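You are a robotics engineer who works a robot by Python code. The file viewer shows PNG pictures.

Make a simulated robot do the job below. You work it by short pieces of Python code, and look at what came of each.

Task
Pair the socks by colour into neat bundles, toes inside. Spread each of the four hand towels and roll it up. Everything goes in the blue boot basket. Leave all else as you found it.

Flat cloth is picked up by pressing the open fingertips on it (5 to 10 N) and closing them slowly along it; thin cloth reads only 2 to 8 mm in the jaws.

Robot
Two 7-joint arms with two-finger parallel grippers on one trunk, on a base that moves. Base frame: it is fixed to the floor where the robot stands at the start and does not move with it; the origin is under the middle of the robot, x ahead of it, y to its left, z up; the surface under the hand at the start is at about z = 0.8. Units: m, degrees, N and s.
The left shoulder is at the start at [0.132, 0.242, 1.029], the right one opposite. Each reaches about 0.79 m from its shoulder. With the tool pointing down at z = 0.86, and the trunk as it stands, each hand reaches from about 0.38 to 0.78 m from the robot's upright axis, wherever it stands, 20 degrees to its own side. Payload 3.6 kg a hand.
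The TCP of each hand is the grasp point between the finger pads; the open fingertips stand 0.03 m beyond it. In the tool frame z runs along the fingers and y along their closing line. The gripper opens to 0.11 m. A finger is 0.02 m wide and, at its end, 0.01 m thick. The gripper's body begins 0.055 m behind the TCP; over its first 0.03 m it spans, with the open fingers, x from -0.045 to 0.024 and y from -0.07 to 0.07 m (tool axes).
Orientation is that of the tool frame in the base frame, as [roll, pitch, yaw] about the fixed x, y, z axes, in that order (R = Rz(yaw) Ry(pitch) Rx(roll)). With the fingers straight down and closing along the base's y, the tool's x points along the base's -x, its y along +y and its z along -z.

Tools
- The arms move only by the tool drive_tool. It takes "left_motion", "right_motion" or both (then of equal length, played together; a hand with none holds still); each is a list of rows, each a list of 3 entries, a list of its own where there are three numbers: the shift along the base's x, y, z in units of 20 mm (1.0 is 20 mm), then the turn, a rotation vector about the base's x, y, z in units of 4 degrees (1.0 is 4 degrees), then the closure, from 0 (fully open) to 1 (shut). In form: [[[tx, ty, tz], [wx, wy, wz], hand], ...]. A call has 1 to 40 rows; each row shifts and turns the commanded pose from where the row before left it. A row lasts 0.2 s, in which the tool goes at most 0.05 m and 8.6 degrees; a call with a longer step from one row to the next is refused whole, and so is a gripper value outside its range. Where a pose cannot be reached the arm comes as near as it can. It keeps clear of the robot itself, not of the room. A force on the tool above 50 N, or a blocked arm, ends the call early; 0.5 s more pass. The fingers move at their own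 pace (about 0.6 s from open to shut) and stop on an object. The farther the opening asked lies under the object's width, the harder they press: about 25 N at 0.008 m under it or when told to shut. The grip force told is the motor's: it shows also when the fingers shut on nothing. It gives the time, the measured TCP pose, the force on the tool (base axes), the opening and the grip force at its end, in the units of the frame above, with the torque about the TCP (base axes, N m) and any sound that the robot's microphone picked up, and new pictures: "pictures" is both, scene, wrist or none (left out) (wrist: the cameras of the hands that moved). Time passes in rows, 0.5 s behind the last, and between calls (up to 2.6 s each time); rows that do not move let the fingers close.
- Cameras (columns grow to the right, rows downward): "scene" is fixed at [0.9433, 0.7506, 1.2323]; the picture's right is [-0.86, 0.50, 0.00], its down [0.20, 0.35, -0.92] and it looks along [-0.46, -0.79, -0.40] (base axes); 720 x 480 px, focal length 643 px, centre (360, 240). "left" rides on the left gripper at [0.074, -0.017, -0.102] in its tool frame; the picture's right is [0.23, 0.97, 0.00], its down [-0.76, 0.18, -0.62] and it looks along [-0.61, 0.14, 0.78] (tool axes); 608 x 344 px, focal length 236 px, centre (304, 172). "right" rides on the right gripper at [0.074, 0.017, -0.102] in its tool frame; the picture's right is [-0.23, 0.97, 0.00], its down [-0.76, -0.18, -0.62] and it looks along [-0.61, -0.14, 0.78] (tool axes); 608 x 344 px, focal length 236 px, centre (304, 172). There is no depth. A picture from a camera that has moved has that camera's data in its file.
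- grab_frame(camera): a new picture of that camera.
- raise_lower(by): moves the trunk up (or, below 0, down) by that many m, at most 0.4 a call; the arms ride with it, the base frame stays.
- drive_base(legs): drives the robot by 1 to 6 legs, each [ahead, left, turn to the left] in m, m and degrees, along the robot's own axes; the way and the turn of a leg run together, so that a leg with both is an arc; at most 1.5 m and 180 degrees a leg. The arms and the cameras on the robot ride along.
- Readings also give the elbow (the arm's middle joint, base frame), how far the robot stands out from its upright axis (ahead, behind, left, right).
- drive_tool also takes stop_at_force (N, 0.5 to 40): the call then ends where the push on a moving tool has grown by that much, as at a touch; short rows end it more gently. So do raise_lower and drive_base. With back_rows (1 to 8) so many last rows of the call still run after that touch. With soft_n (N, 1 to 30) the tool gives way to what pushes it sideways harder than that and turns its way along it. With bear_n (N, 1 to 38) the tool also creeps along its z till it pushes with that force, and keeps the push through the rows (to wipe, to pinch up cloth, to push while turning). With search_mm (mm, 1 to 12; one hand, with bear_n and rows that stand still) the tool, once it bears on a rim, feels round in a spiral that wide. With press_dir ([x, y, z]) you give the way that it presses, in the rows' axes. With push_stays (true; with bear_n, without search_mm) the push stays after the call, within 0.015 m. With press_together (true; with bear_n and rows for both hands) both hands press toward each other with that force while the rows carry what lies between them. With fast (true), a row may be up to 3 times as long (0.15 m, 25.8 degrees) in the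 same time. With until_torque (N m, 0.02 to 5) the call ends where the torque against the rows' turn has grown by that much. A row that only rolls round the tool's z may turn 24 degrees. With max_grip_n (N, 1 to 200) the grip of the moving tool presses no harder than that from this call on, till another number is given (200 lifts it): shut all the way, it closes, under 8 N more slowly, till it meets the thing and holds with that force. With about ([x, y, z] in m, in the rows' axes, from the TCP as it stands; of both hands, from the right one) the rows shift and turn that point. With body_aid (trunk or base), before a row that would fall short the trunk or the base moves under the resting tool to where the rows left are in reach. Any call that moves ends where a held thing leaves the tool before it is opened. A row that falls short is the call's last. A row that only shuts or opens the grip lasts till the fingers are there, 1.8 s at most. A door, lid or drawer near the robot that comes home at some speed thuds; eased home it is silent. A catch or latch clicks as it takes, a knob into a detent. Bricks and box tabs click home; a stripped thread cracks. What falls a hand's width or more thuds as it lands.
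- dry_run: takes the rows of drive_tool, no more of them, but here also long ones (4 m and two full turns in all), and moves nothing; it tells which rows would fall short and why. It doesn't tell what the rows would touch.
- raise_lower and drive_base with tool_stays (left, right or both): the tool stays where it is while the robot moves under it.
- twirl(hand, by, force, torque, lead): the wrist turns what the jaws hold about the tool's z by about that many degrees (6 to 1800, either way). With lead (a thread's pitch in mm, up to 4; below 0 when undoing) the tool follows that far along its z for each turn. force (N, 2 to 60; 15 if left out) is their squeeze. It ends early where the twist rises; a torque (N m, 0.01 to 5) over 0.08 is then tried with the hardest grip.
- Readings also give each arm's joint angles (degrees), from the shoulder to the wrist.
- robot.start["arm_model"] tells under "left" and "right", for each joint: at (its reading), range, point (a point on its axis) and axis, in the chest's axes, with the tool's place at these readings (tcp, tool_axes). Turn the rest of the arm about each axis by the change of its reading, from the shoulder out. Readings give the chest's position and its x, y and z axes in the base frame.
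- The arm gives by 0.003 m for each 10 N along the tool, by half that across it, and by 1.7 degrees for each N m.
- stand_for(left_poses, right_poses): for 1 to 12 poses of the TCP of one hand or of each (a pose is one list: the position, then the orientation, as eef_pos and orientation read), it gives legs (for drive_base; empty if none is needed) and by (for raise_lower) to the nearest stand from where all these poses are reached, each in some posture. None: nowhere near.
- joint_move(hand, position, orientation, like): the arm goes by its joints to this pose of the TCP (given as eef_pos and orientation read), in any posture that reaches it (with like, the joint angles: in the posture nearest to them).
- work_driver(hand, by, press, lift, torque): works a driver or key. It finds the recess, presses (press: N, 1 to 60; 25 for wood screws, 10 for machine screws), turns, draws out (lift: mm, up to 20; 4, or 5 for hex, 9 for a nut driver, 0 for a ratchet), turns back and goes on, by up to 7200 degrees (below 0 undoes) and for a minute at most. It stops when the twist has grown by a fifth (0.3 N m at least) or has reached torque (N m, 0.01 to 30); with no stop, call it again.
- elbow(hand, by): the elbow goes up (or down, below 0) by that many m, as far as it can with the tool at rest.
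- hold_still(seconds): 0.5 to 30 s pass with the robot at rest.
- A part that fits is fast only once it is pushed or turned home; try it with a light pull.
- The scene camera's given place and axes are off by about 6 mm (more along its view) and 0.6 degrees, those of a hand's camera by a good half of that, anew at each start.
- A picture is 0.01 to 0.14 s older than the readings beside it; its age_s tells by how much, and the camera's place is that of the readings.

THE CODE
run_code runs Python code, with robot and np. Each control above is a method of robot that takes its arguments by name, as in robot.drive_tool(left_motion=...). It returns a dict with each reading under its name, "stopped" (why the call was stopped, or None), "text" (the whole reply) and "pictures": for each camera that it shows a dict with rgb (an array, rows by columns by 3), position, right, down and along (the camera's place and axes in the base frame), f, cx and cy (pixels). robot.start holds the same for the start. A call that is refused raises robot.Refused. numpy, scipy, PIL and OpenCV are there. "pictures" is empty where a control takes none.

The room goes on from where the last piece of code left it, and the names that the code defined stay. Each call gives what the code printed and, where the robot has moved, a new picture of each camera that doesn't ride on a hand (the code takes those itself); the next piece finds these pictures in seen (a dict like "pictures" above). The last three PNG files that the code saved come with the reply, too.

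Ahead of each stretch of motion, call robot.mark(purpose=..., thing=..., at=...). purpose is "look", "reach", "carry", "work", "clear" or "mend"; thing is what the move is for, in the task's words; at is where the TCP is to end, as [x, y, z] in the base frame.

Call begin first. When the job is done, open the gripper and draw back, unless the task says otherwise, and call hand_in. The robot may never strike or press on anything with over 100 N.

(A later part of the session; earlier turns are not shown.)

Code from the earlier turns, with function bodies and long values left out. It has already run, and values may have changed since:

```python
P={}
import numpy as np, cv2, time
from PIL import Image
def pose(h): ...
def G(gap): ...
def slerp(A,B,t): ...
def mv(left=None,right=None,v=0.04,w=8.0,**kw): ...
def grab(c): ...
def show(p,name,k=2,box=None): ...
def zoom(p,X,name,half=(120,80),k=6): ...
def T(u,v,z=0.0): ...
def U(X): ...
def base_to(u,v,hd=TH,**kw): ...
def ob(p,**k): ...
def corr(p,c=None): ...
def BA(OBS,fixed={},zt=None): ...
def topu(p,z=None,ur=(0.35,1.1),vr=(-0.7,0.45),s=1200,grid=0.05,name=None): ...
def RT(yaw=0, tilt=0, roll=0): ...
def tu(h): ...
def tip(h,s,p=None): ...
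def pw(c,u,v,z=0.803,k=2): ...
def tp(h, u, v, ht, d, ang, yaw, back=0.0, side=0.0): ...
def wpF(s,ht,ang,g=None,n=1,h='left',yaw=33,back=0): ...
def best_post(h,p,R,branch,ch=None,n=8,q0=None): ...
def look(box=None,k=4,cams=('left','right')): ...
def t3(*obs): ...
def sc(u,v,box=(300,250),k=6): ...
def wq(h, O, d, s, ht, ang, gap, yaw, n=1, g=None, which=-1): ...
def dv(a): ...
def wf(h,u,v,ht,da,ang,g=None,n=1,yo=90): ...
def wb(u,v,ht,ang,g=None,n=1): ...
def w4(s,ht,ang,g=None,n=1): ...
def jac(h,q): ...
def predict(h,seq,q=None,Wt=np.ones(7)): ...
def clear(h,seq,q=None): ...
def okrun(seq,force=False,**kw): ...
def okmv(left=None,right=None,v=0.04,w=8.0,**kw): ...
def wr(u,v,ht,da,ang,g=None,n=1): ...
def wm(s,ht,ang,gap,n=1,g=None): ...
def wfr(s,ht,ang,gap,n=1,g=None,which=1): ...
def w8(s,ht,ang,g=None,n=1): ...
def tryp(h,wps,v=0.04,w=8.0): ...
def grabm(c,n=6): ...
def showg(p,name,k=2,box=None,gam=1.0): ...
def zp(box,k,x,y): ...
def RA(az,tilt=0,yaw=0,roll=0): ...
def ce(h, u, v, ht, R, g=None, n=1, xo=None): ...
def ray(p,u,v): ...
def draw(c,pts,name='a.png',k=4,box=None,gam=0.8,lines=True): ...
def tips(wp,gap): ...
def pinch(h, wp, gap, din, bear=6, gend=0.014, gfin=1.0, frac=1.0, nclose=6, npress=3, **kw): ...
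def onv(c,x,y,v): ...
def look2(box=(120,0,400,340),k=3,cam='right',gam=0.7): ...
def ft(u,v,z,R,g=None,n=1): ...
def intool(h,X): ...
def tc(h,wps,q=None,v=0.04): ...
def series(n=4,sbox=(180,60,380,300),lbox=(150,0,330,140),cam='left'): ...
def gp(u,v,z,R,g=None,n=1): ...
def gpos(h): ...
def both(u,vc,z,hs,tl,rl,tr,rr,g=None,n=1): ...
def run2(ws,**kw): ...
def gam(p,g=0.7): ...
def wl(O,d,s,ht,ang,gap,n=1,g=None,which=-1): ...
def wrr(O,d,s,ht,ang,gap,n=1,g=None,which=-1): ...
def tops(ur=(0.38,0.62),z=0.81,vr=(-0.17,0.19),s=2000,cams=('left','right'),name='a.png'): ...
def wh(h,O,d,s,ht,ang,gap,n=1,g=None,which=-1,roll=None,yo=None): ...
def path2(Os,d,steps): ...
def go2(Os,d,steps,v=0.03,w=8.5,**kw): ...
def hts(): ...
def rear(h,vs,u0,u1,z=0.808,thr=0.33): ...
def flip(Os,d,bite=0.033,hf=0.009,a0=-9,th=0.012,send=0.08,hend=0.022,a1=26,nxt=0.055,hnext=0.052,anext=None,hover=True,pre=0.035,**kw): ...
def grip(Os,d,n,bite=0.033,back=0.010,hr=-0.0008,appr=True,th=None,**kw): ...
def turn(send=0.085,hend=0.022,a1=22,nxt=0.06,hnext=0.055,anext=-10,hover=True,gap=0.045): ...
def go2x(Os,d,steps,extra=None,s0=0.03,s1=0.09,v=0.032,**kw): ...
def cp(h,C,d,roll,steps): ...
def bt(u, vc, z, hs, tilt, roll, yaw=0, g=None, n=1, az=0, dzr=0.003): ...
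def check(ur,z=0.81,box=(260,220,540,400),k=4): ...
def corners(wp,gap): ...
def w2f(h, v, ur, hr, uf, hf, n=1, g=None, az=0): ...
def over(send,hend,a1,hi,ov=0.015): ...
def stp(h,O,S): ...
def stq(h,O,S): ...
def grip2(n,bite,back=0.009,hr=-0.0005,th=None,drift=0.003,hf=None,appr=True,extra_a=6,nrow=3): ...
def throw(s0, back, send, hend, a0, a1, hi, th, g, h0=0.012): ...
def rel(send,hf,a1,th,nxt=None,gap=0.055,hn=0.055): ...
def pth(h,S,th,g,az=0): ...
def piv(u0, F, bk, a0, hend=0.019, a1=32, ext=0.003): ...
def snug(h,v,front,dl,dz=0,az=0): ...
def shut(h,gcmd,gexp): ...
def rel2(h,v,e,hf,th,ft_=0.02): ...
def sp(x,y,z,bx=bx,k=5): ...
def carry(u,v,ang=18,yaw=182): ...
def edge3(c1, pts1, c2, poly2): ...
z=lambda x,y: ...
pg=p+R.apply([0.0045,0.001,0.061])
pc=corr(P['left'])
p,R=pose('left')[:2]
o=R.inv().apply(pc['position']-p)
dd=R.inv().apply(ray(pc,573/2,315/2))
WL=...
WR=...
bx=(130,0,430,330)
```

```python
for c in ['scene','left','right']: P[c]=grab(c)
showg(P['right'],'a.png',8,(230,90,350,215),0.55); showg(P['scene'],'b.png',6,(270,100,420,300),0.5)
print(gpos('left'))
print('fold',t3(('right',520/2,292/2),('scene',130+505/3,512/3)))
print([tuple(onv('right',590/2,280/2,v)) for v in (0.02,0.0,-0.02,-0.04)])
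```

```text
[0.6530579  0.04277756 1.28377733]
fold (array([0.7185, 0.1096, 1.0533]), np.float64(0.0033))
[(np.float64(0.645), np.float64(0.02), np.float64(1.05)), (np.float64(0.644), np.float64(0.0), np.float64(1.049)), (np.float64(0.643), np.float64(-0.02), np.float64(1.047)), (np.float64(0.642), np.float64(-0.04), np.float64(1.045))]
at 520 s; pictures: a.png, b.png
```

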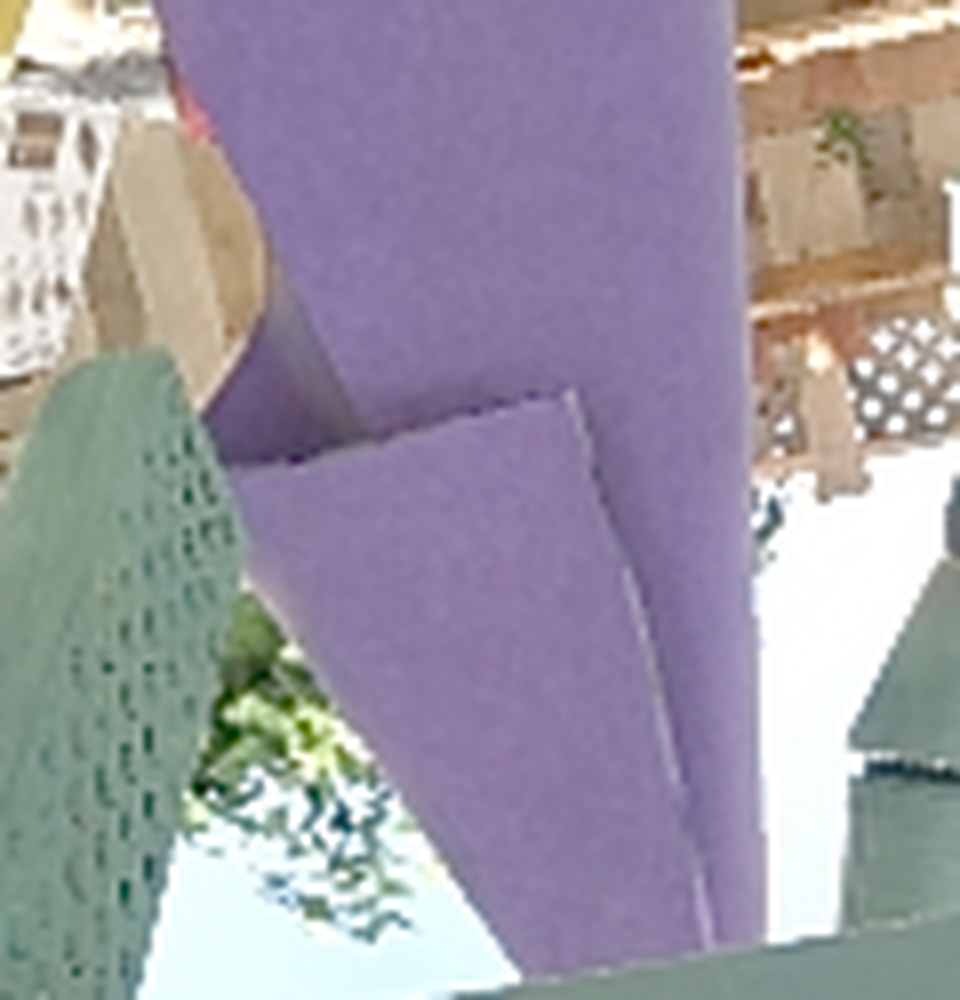

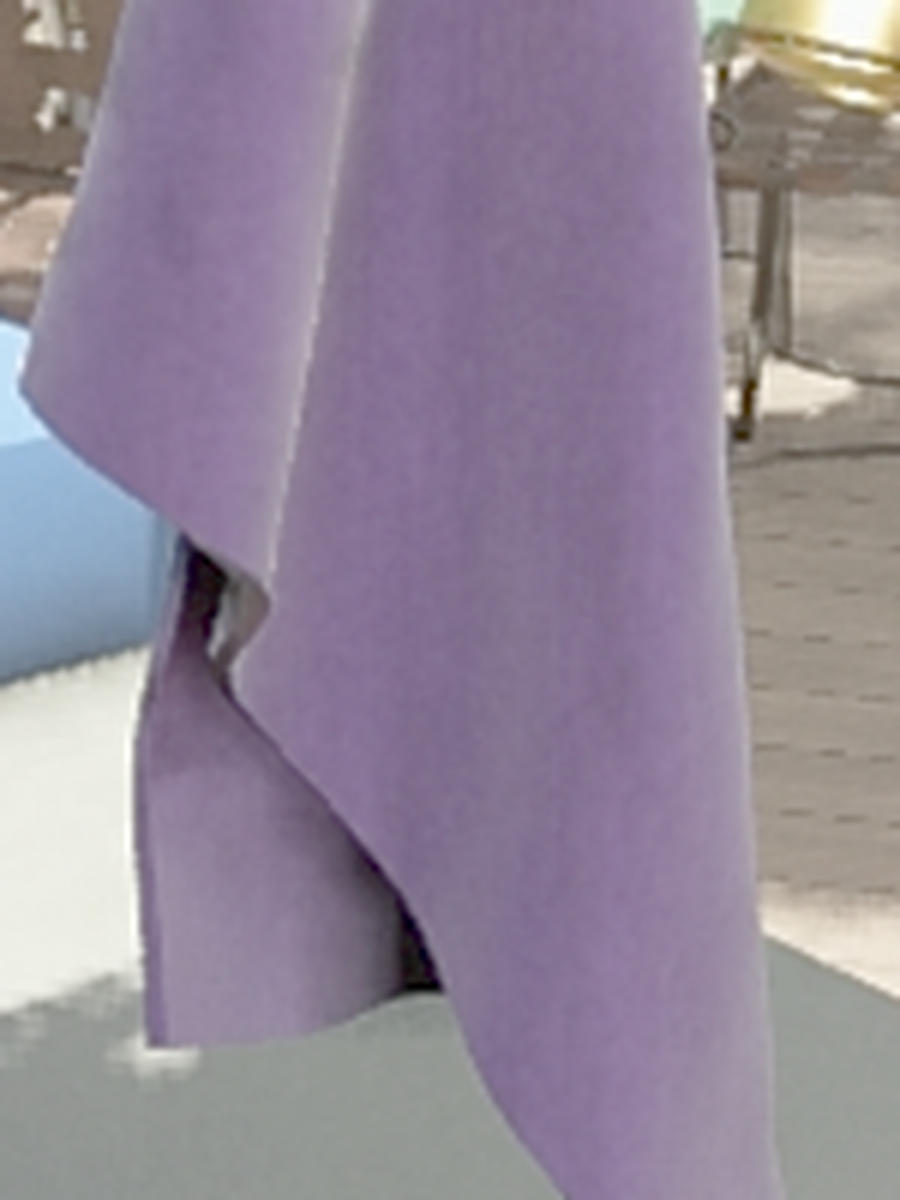

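```python
ims=[]
for i in range(4):
    for c in ['scene','right']: P[c]=grab(c)
    ims.append(cv2.resize(gam(P['right'],0.6)['rgb'][0:215,230:350],None,fx=3,fy=3,interpolation=cv2.INTER_CUBIC))
Image.fromarray(np.hstack(ims)[::-1,::-1]).save('a.png')
showg(P['scene'],'b.png',4,(250,0,450,340),0.5); print(P['scene'].get('age_s'))
```

```text
0.118
at 523 s; pictures: a.png, b.png
```

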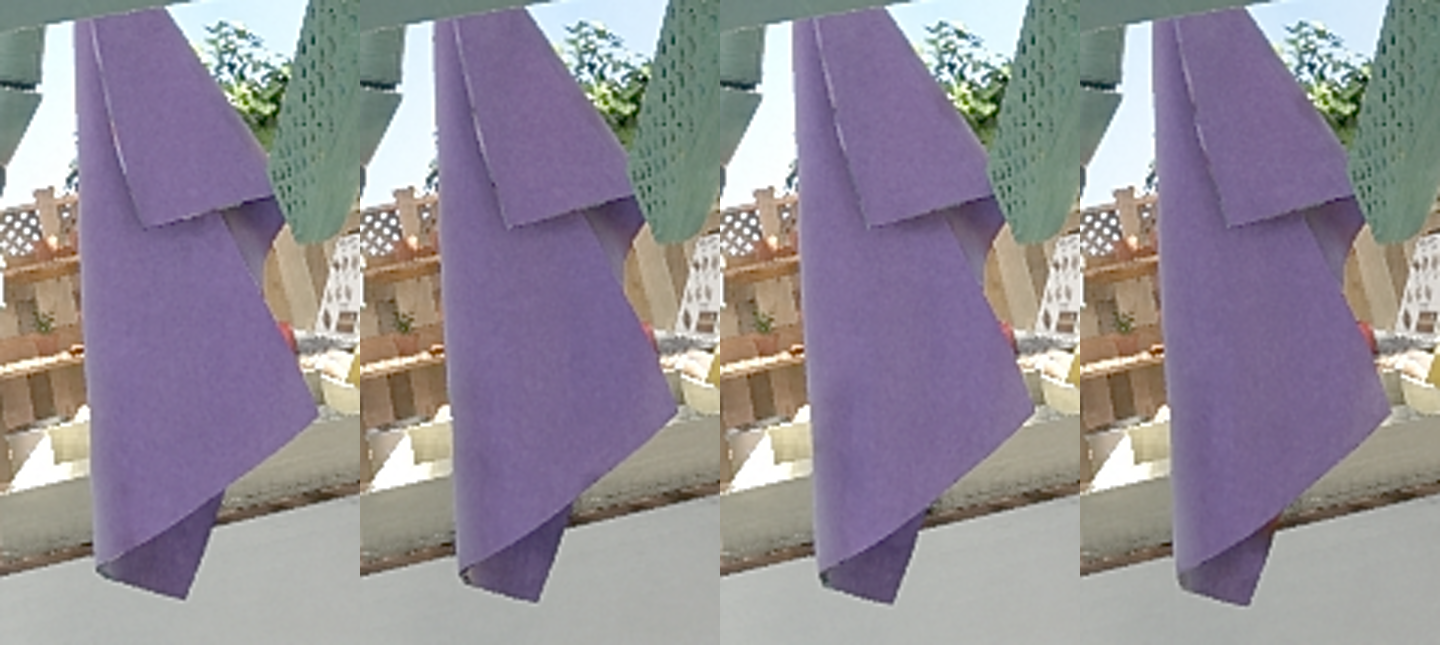

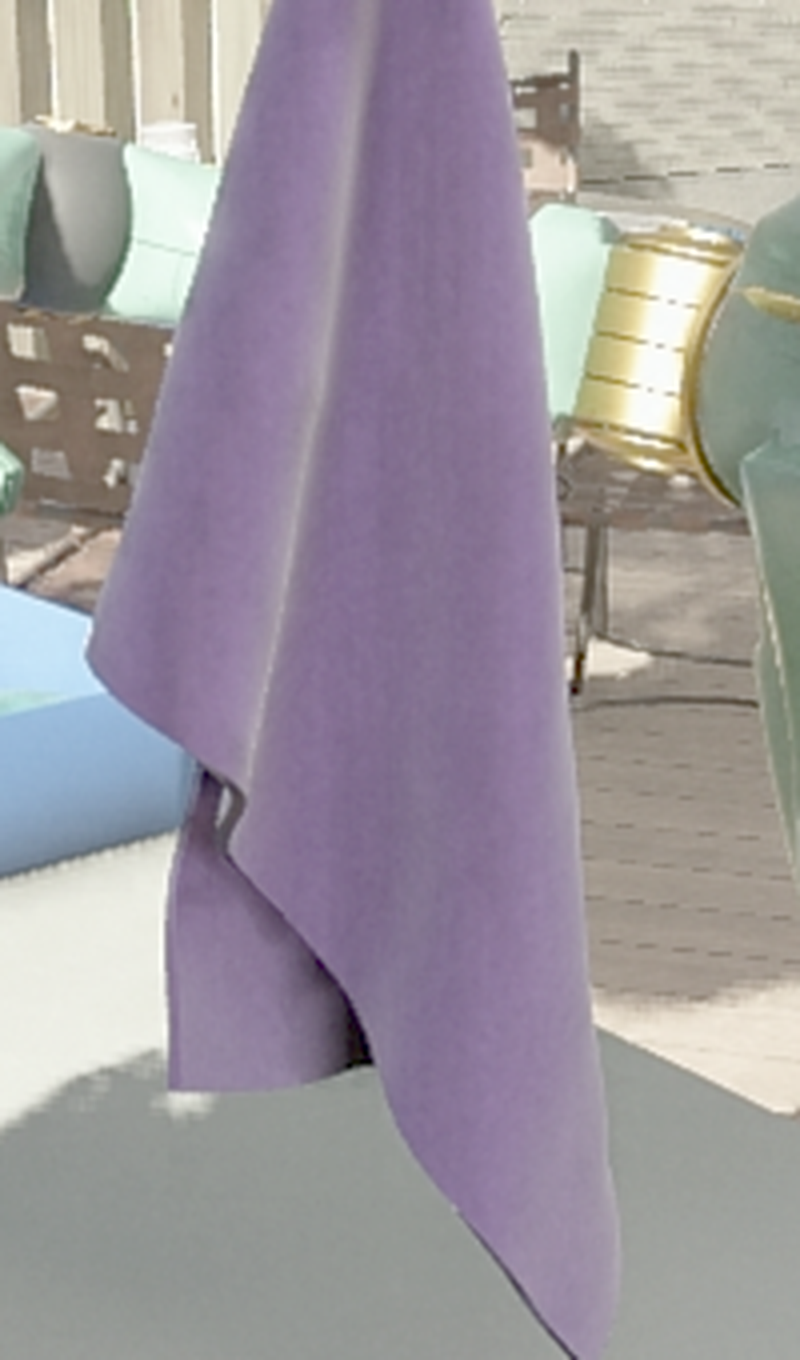

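```python
for c in ['scene','left','right']: P[c]=grabm(c,3)
showg(P['right'],'a.png',2,None,0.7); showg(P['scene'],'b.png',2,None,0.7); showg(P['left'],'c.png',2,None,0.7)
tu('left');tu('right')
```

```text
at 524 s; pictures: a.png, b.png, c.png
```

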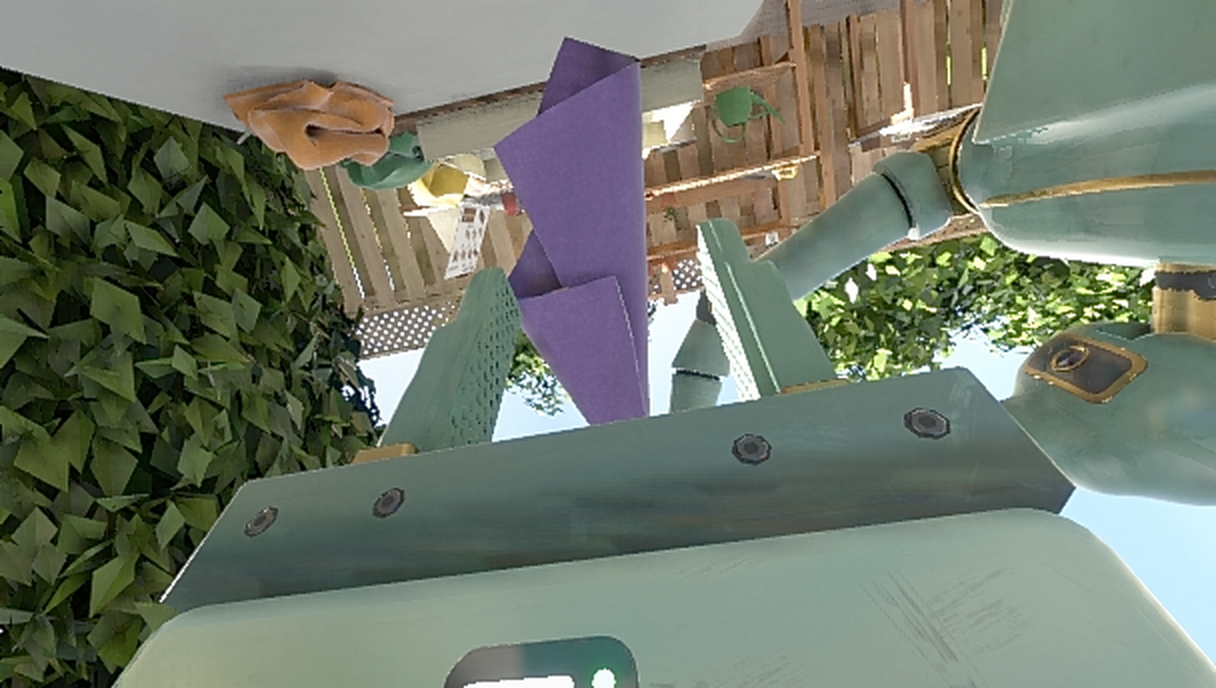

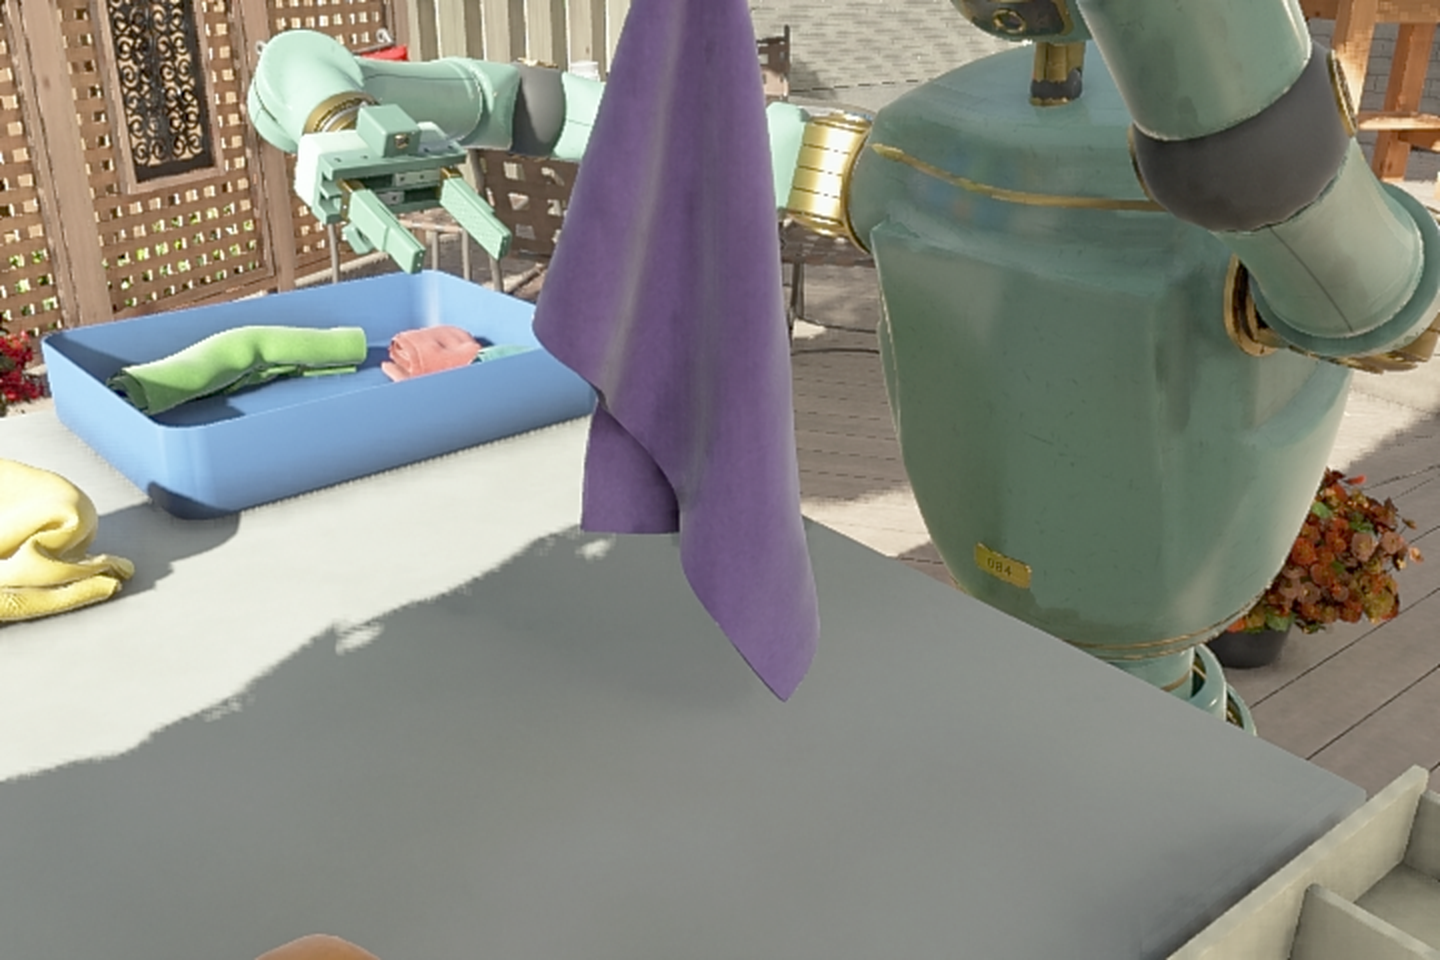

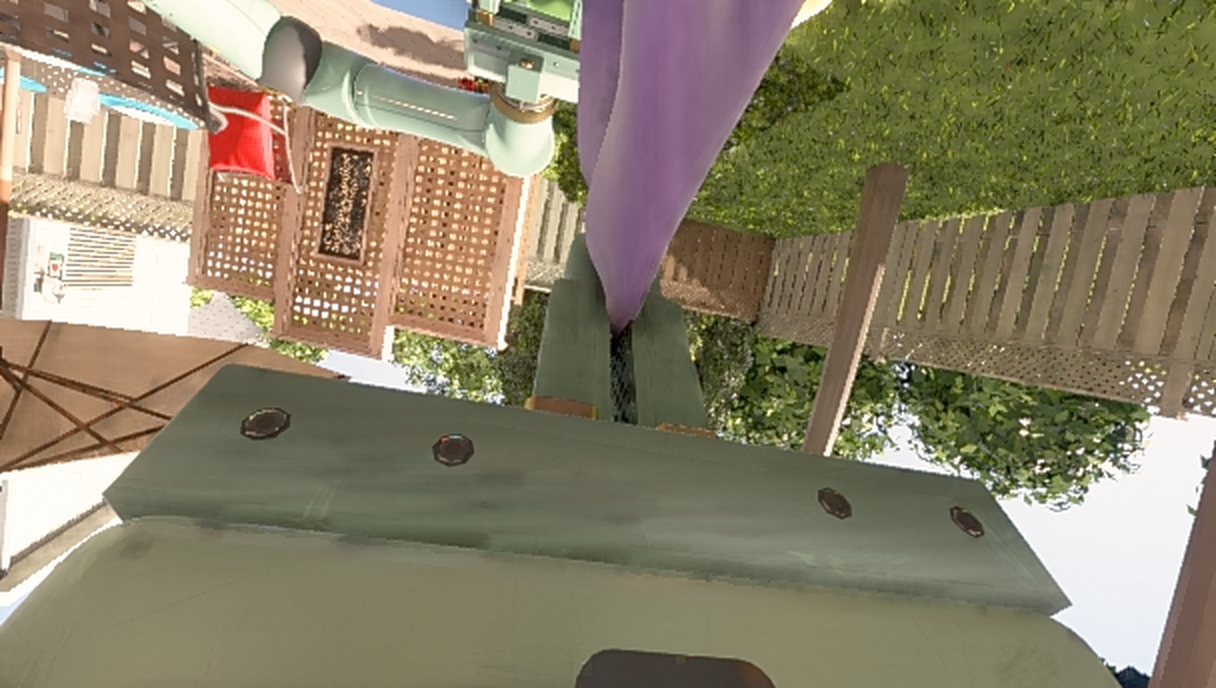

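```python
P['right']=grabm('right',8); P['left']=grabm('left',6)
showg(P['right'],'a.png',6,(220,0,380,220),0.7); showg(P['left'],'c.png',5,(250,0,430,190),0.7)
print(tu('left'),tu('right'))
for c in ['left','right']:
    print(c,U(corr(P[c])['position']))
```

```text
[0.65095527 0.05507846 1.2921    ] [ 0.63252288 -0.2179349   1.0421    ]
left [0.61436896 0.17538284 1.29196667]
right [ 0.62511832 -0.3346397   1.01708787]
at 524 s; pictures: a.png, c.png
```

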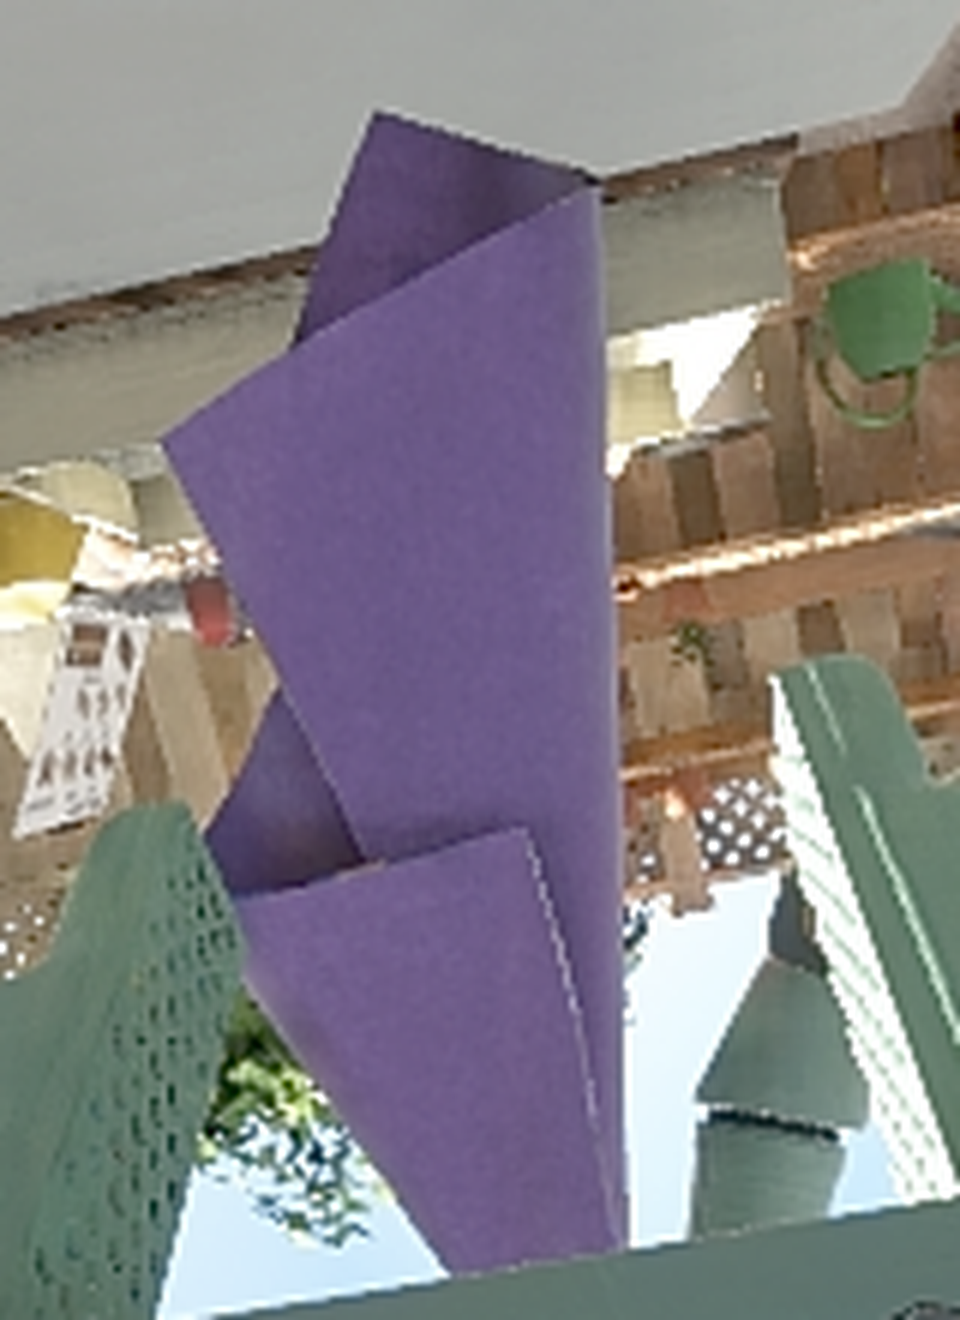

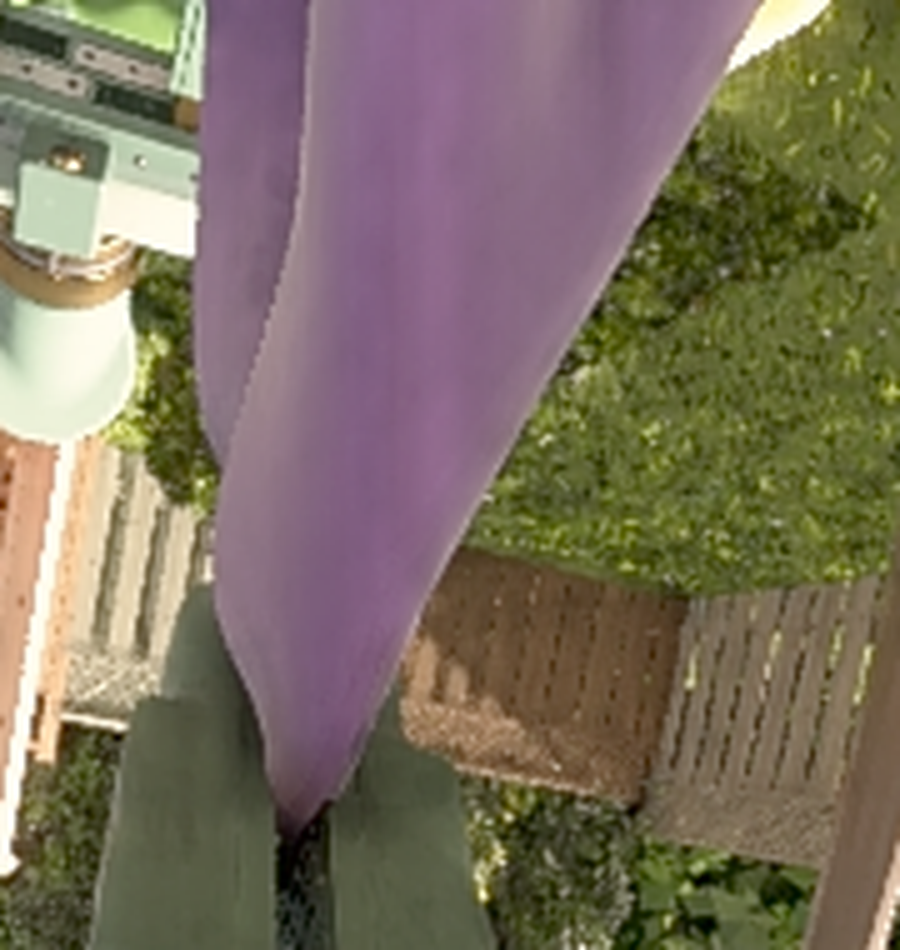

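```python
P0={c:P[c] for c in P}
L=[ft(0.655,0.03,1.275,RA(-52,56,0),None,4),ft(0.655,0.03,1.275,RA(-25,56,0),None,5)]
Rr=[ft(0.61,-0.14,1.05,RA(76,66,0),G(0.05),4),ft(0.607,-0.078,1.07,RA(55,66,0),G(0.045),5)]
tc('left',L); tc('right',Rr)
robot.mark(purpose='reach',thing='purple hand towel, second corner',at=list(Rr[-1][0]))
okmv(left=L,right=Rr)
for c in ['scene','left','right']: P[c]=grabm(c,3)
showg(P['right'],'a.png',3,(150,0,470,260),0.7); showg(P['scene'],'b.png',3,(150,0,480,380),0.7)
```

```text
{'table': 0.223, 'basket': 0.583, 'tray': 0.205} ez 1.143 q [ 138.   19.  -54.   84.  115. -119.   82.] err 0.0
{'table': 0.213, 'basket': 0.135, 'tray': 0.634} ez 1.077 q [ 147.   61. -110.  115.  -67.   34.  161.] err 0.0742
left clear {'table': np.float64(0.223), 'basket': np.float64(0.583), 'tray': np.float64(0.205)} elbow zmin 1.143
right clear {'table': np.float64(0.213), 'basket': np.float64(0.135), 'tray': np.float64(0.634)} elbow zmin 1.077
DRY 9 right hand would fall short: row 9 (row 9: joint 1, 7 at its end (1 is at the shoulder); short by 0.008 m and 3.0 degrees; another posture of the arm reaches the last pose; with body_aid the robot looks for a place from which the rows are in reach)
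NOT RUN
at 524 s; pictures: scene, a.png, b.png
```

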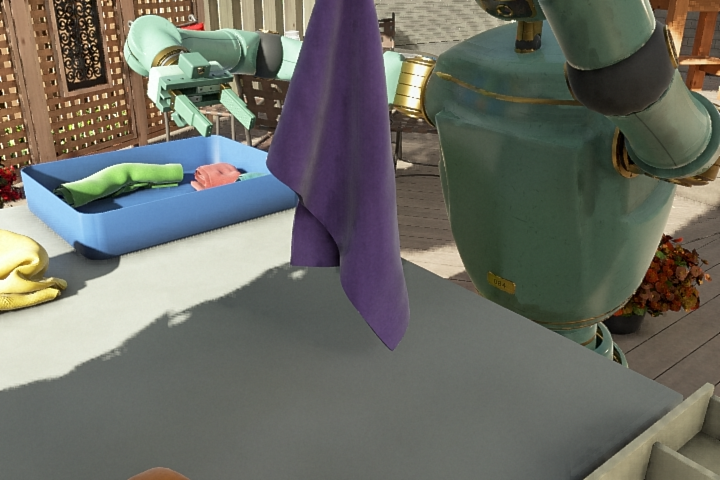

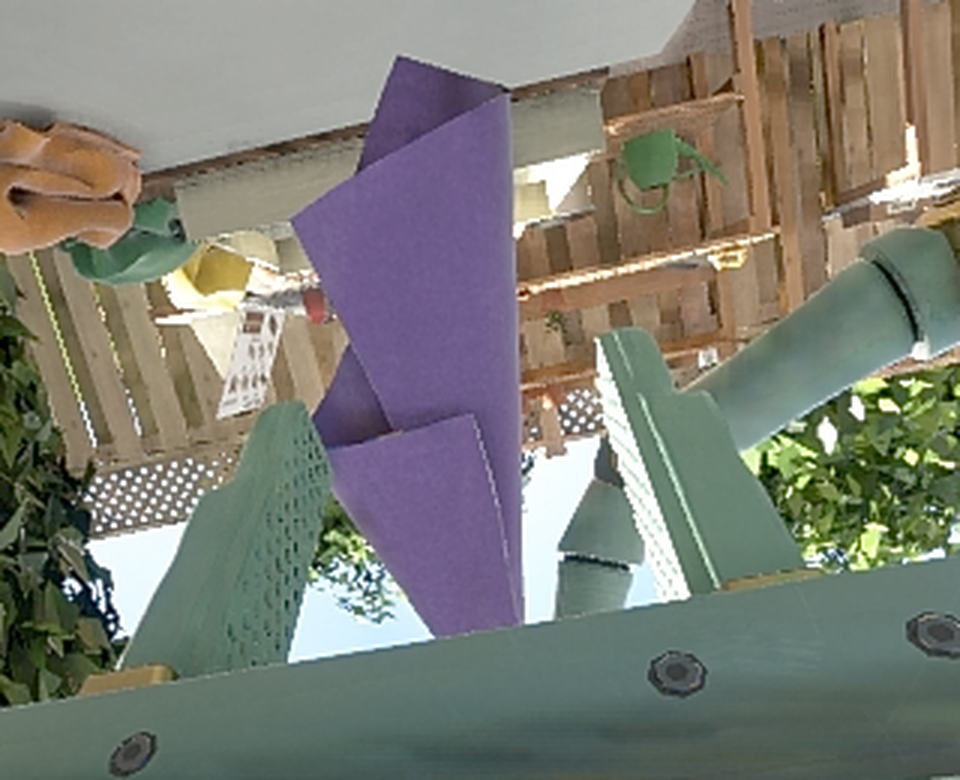

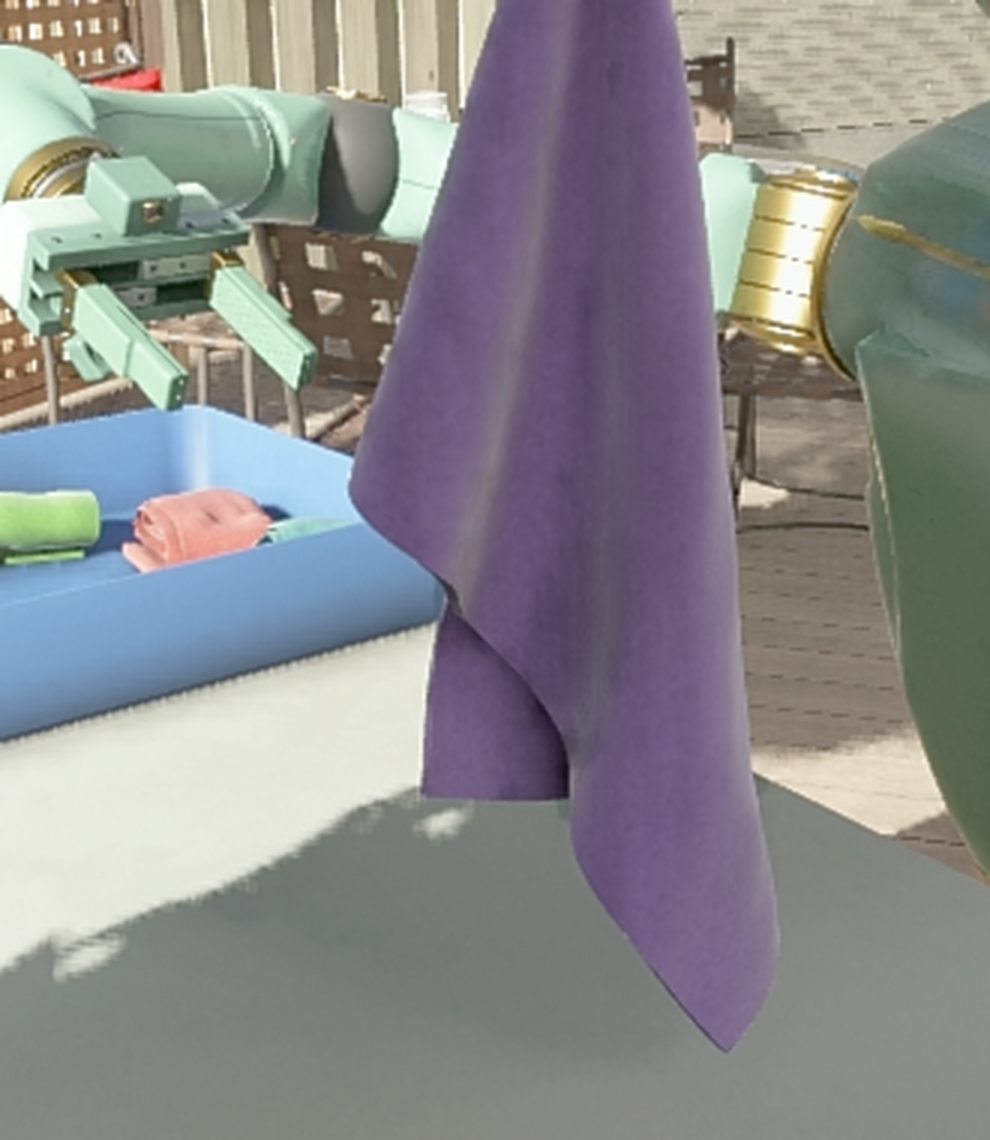

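```python
for uu,azl,azr,tl in [(0.69,-15,65,60),(0.69,-10,70,60),(0.70,-20,60,60),(0.70,-20,60,50),(0.67,-8,72,66)]:
    L=[ft((0.655+uu)/2,0.03,1.275,RA((-80+azl)/2,56,0),None,4),ft(uu,0.03,1.275,RA(azl,56,0),None,5)]
    e=np.array([uu+0.012,0.015,0])-0.1*dv(azr)
    Rr=[ft((0.63+e[0])/2,-0.14,1.05,RA((96+azr)/2,(66+tl)/2,0),G(0.05),4),ft(e[0],e[1],1.075,RA(azr,tl,0),G(0.045),5)]
    print(uu,azl,azr,tl); tc('left',L); tc('right',Rr)
print(robot.start['arm_model']['right'])
```

```text
0.69 -15 65 60
{'table': 0.223, 'basket': 0.583, 'tray': 0.206} ez 1.144 q [ 139.   14.  -58.   77.  109. -121.   86.] err 0.0
{'table': 0.213, 'basket': 0.135, 'tray': 0.634} ez 1.08 q [ 145.   48. -108.  106.  -59.   40.  151.] err 0.0
0.69 -10 70 60
{'table': 0.223, 'basket': 0.583, 'tray': 0.206} ez 1.144 q [ 142.   13.  -61.   76.  109. -123.   92.] err 0.0
{'table': 0.212, 'basket': 0.135, 'tray': 0.634} ez 1.08 q [ 140.   47. -104.  100.  -54.   47.  138.] err 0.0
0.7 -20 60 60
{'table': 0.223, 'basket': 0.583, 'tray': 0.207} ez 1.145 q [ 137.   14.  -54.   75.  107. -118.   78.] err 0.0
{'table': 0.213, 'basket': 0.135, 'tray': 0.634} ez 1.079 q [ 149.   47. -112.  109.  -65.   35.  164.] err 0.0
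0.7 -20 60 50
{'table': 0.223, 'basket': 0.583, 'tray': 0.207} ez 1.145 q [ 137.   14.  -54.   75.  107. -118.   78.] err 0.0
{'table': 0.215, 'basket': 0.137, 'tray': 0.634} ez 1.082 q [ 151.   42. -110.  102.  -67.   50.  161.] err 0.0
0.67 -8 72 66
{'table': 0.223, 'basket': 0.583, 'tray': 0.205} ez 1.144 q [ 145.   14.  -64.   79.  114. -125.   98.] err 0.0
{'table': 0.211, 'basket': 0.134, 'tray': 0.634} ez 1.078 q [ 137.   52. -102.  105.  -49.   41.  135.] err 0.0
{'at': [143.47, 41.18, -92.33, 113.3, -99.46, 121.79, -147.99], 'range': [[-66.0, 170.0], [-23.0, 147.0], [-147.0, 147.0], [2.0, 144.0], [-164.0, 164.0], [-164.0, 164.0], [-172.0, 172.0]], 'point': [[0.0193, -0.1737, 0.0001], [0.0193, -0.2418, 0.0001], [0.0612, -0.3034, 0.0567], [0.1713, -0.4253, 0.2036], [0.2077, -0.3466, 0.2463], [0.2493, -0.1603, 0.2902], [0.2668, -0.1603, 0.2381]], 'axis': [[0.0, -1.0, -0.0001], [0.8039, 0.0001, -0.5947], [0.4477, -0.6584, 0.605], [-0.7873, 0.0306, 0.6158], [0.2123, 0.9511, 0.2242], [-0.2762, 0.7338, -0.6206], [0.3188, 0.0, -0.9478]], 'slides': [False, False, False, False, False, False, False], 'tcp': [0.3099, -0.1603, 0.1101], 'tool_axes': [[-0.9478, -0.0009, -0.3188], [-0.0008, 1.0, -0.0003], [0.3188, 0.0, -0.9478]]}
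at 524 s; pictures: none, as the robot has not moved
```

```python
uu,azl,azr,tl=0.68,-10,70,64
L=[ft((0.655+uu)/2,0.03,1.275,RA((-80+azl)/2,56,0),None,5),ft(uu,0.03,1.275,RA(azl,56,0),None,6)]
e=np.array([uu+0.012,0.015,0])-0.11*dv(azr)
Rr=[ft((0.63+e[0])/2,-0.15,1.045,RA((96+azr)/2,(66+tl)/2,0),G(0.05),5),ft(e[0],e[1],1.065,RA(azr,tl,0),G(0.045),6)]
robot.mark(purpose='reach',thing='purple hand towel, second corner',at=list(Rr[-1][0]))
okmv(left=L,right=Rr)
robot.hold_still(seconds=0.5) if False else None
for c in ['scene','left','right']: P[c]=grabm(c,3)
showg(P['right'],'a.png',3,(150,0,470,260),0.7); showg(P['scene'],'b.png',3,(150,0,480,380),0.7)
```

```text
left clear {'table': np.float64(0.223), 'basket': np.float64(0.583), 'tray': np.float64(0.206)} elbow zmin 1.144
right clear {'table': np.float64(0.211), 'basket': np.float64(0.134), 'tray': np.float64(0.634)} elbow zmin 1.077
DRY 11 every row is in reach
t=526.9 stopped=None
 left: [0.643, 0.1327, 1.2919] [179.8, 55.7, 178.4] F=[0.2, -0.5, -1.5] gap=0.0036 gf=24.1 q=[141.5, 12.9, -59.8, 77.7, 111.3, -126.2, 94.6]
 right: [0.6544, -0.0159, 1.0775] [179.8, 63.9, -101.5] F=[-0.2, -1.5, -1.1] gap=0.0443 gf=0.2 q=[138.9, 52.3, -104.1, 106.4, -52.0, 41.0, 137.8]
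 left joints allow a turn about the tool's z of: [280.0, -90.0] | right joints allow a turn about the tool's z of: [80.0, -320.0]
at 528 s; pictures: scene, a.png, b.png
```

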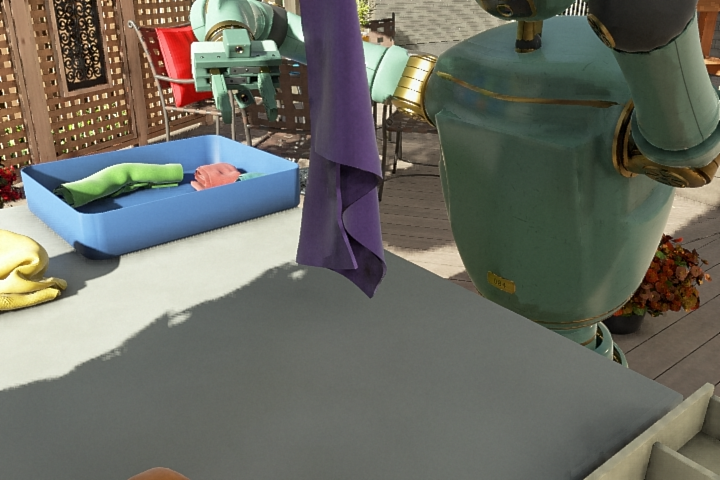

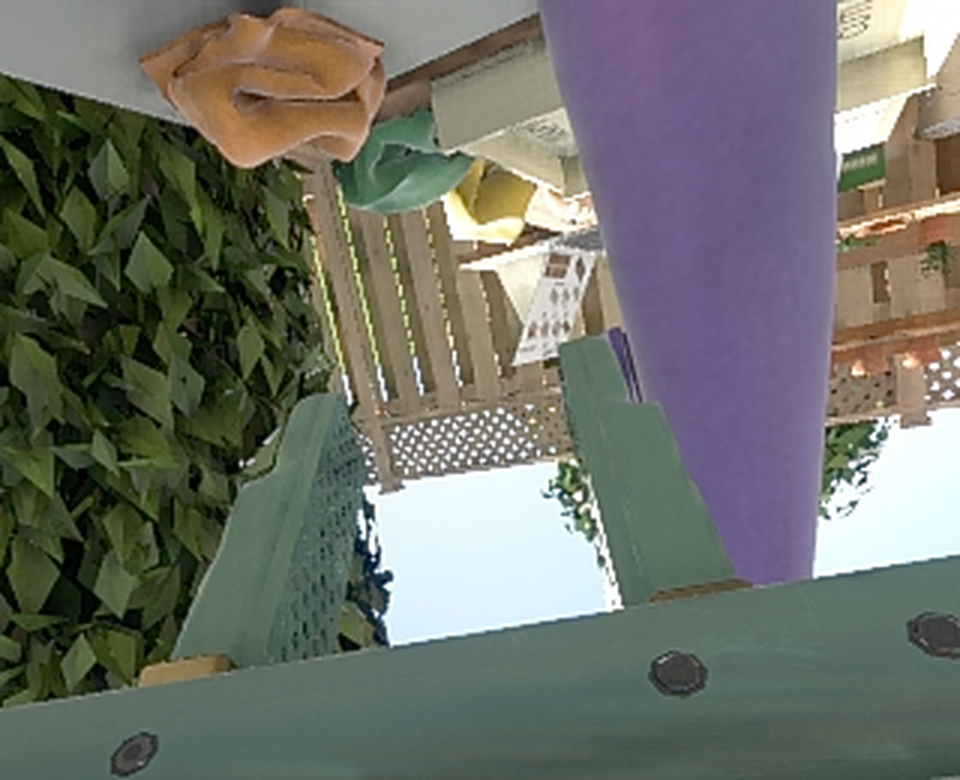

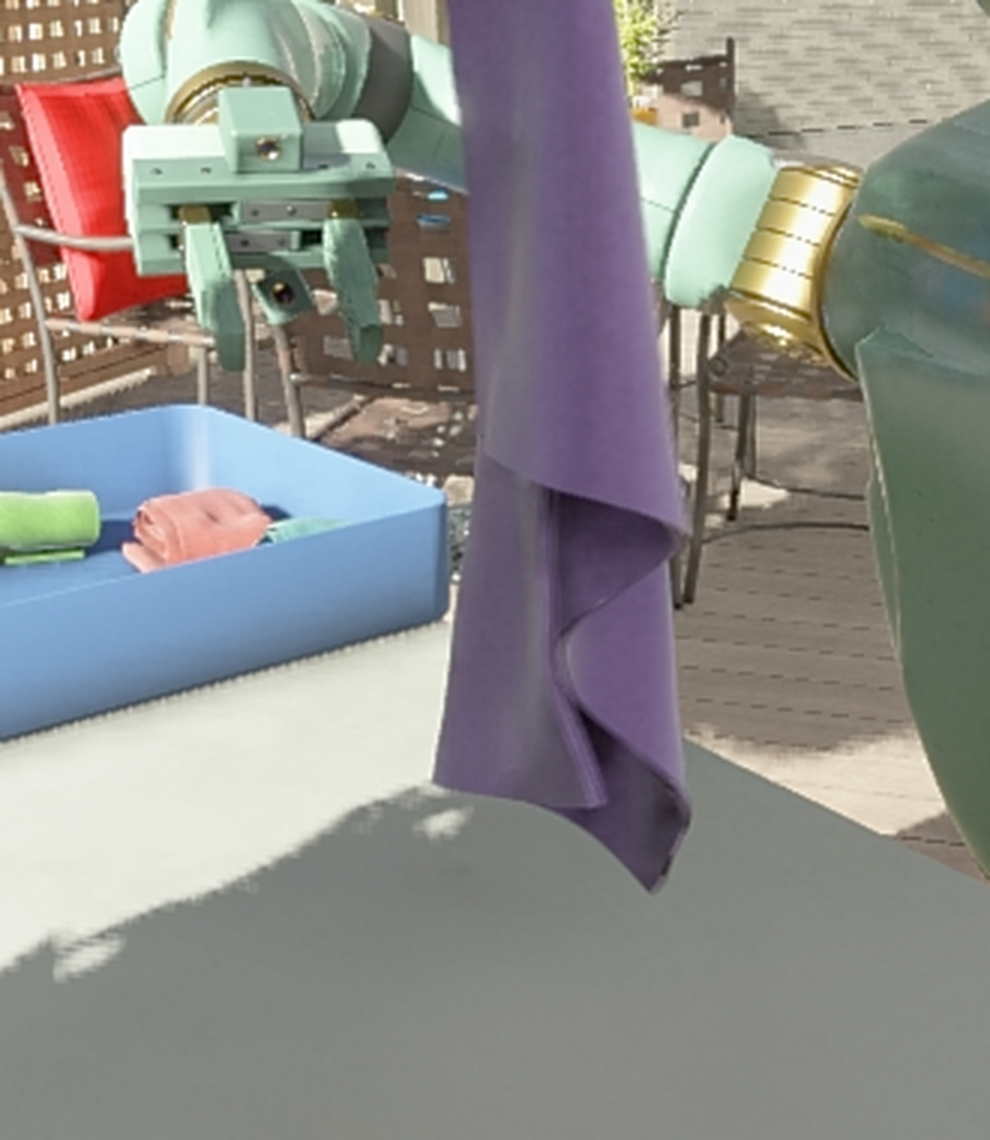

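```python
for c in ['scene','right']: P[c]=grabm(c,8)
showg(P['right'],'a.png',8,(310,60,440,200),0.6); showg(P['scene'],'b.png',7,(280,110,400,300),0.6)
print(t3(('scene',311,150.7),('right',353.5,111)))
C=t3(('scene',311,150.7),('right',353.5,111))[0]; print(intool('right',C))
```

```text
(array([0.6566, 0.0458, 1.0506]), np.float64(0.0061))
[-0.0435  0.043   0.1501]
at 531 s; pictures: a.png, b.png
```

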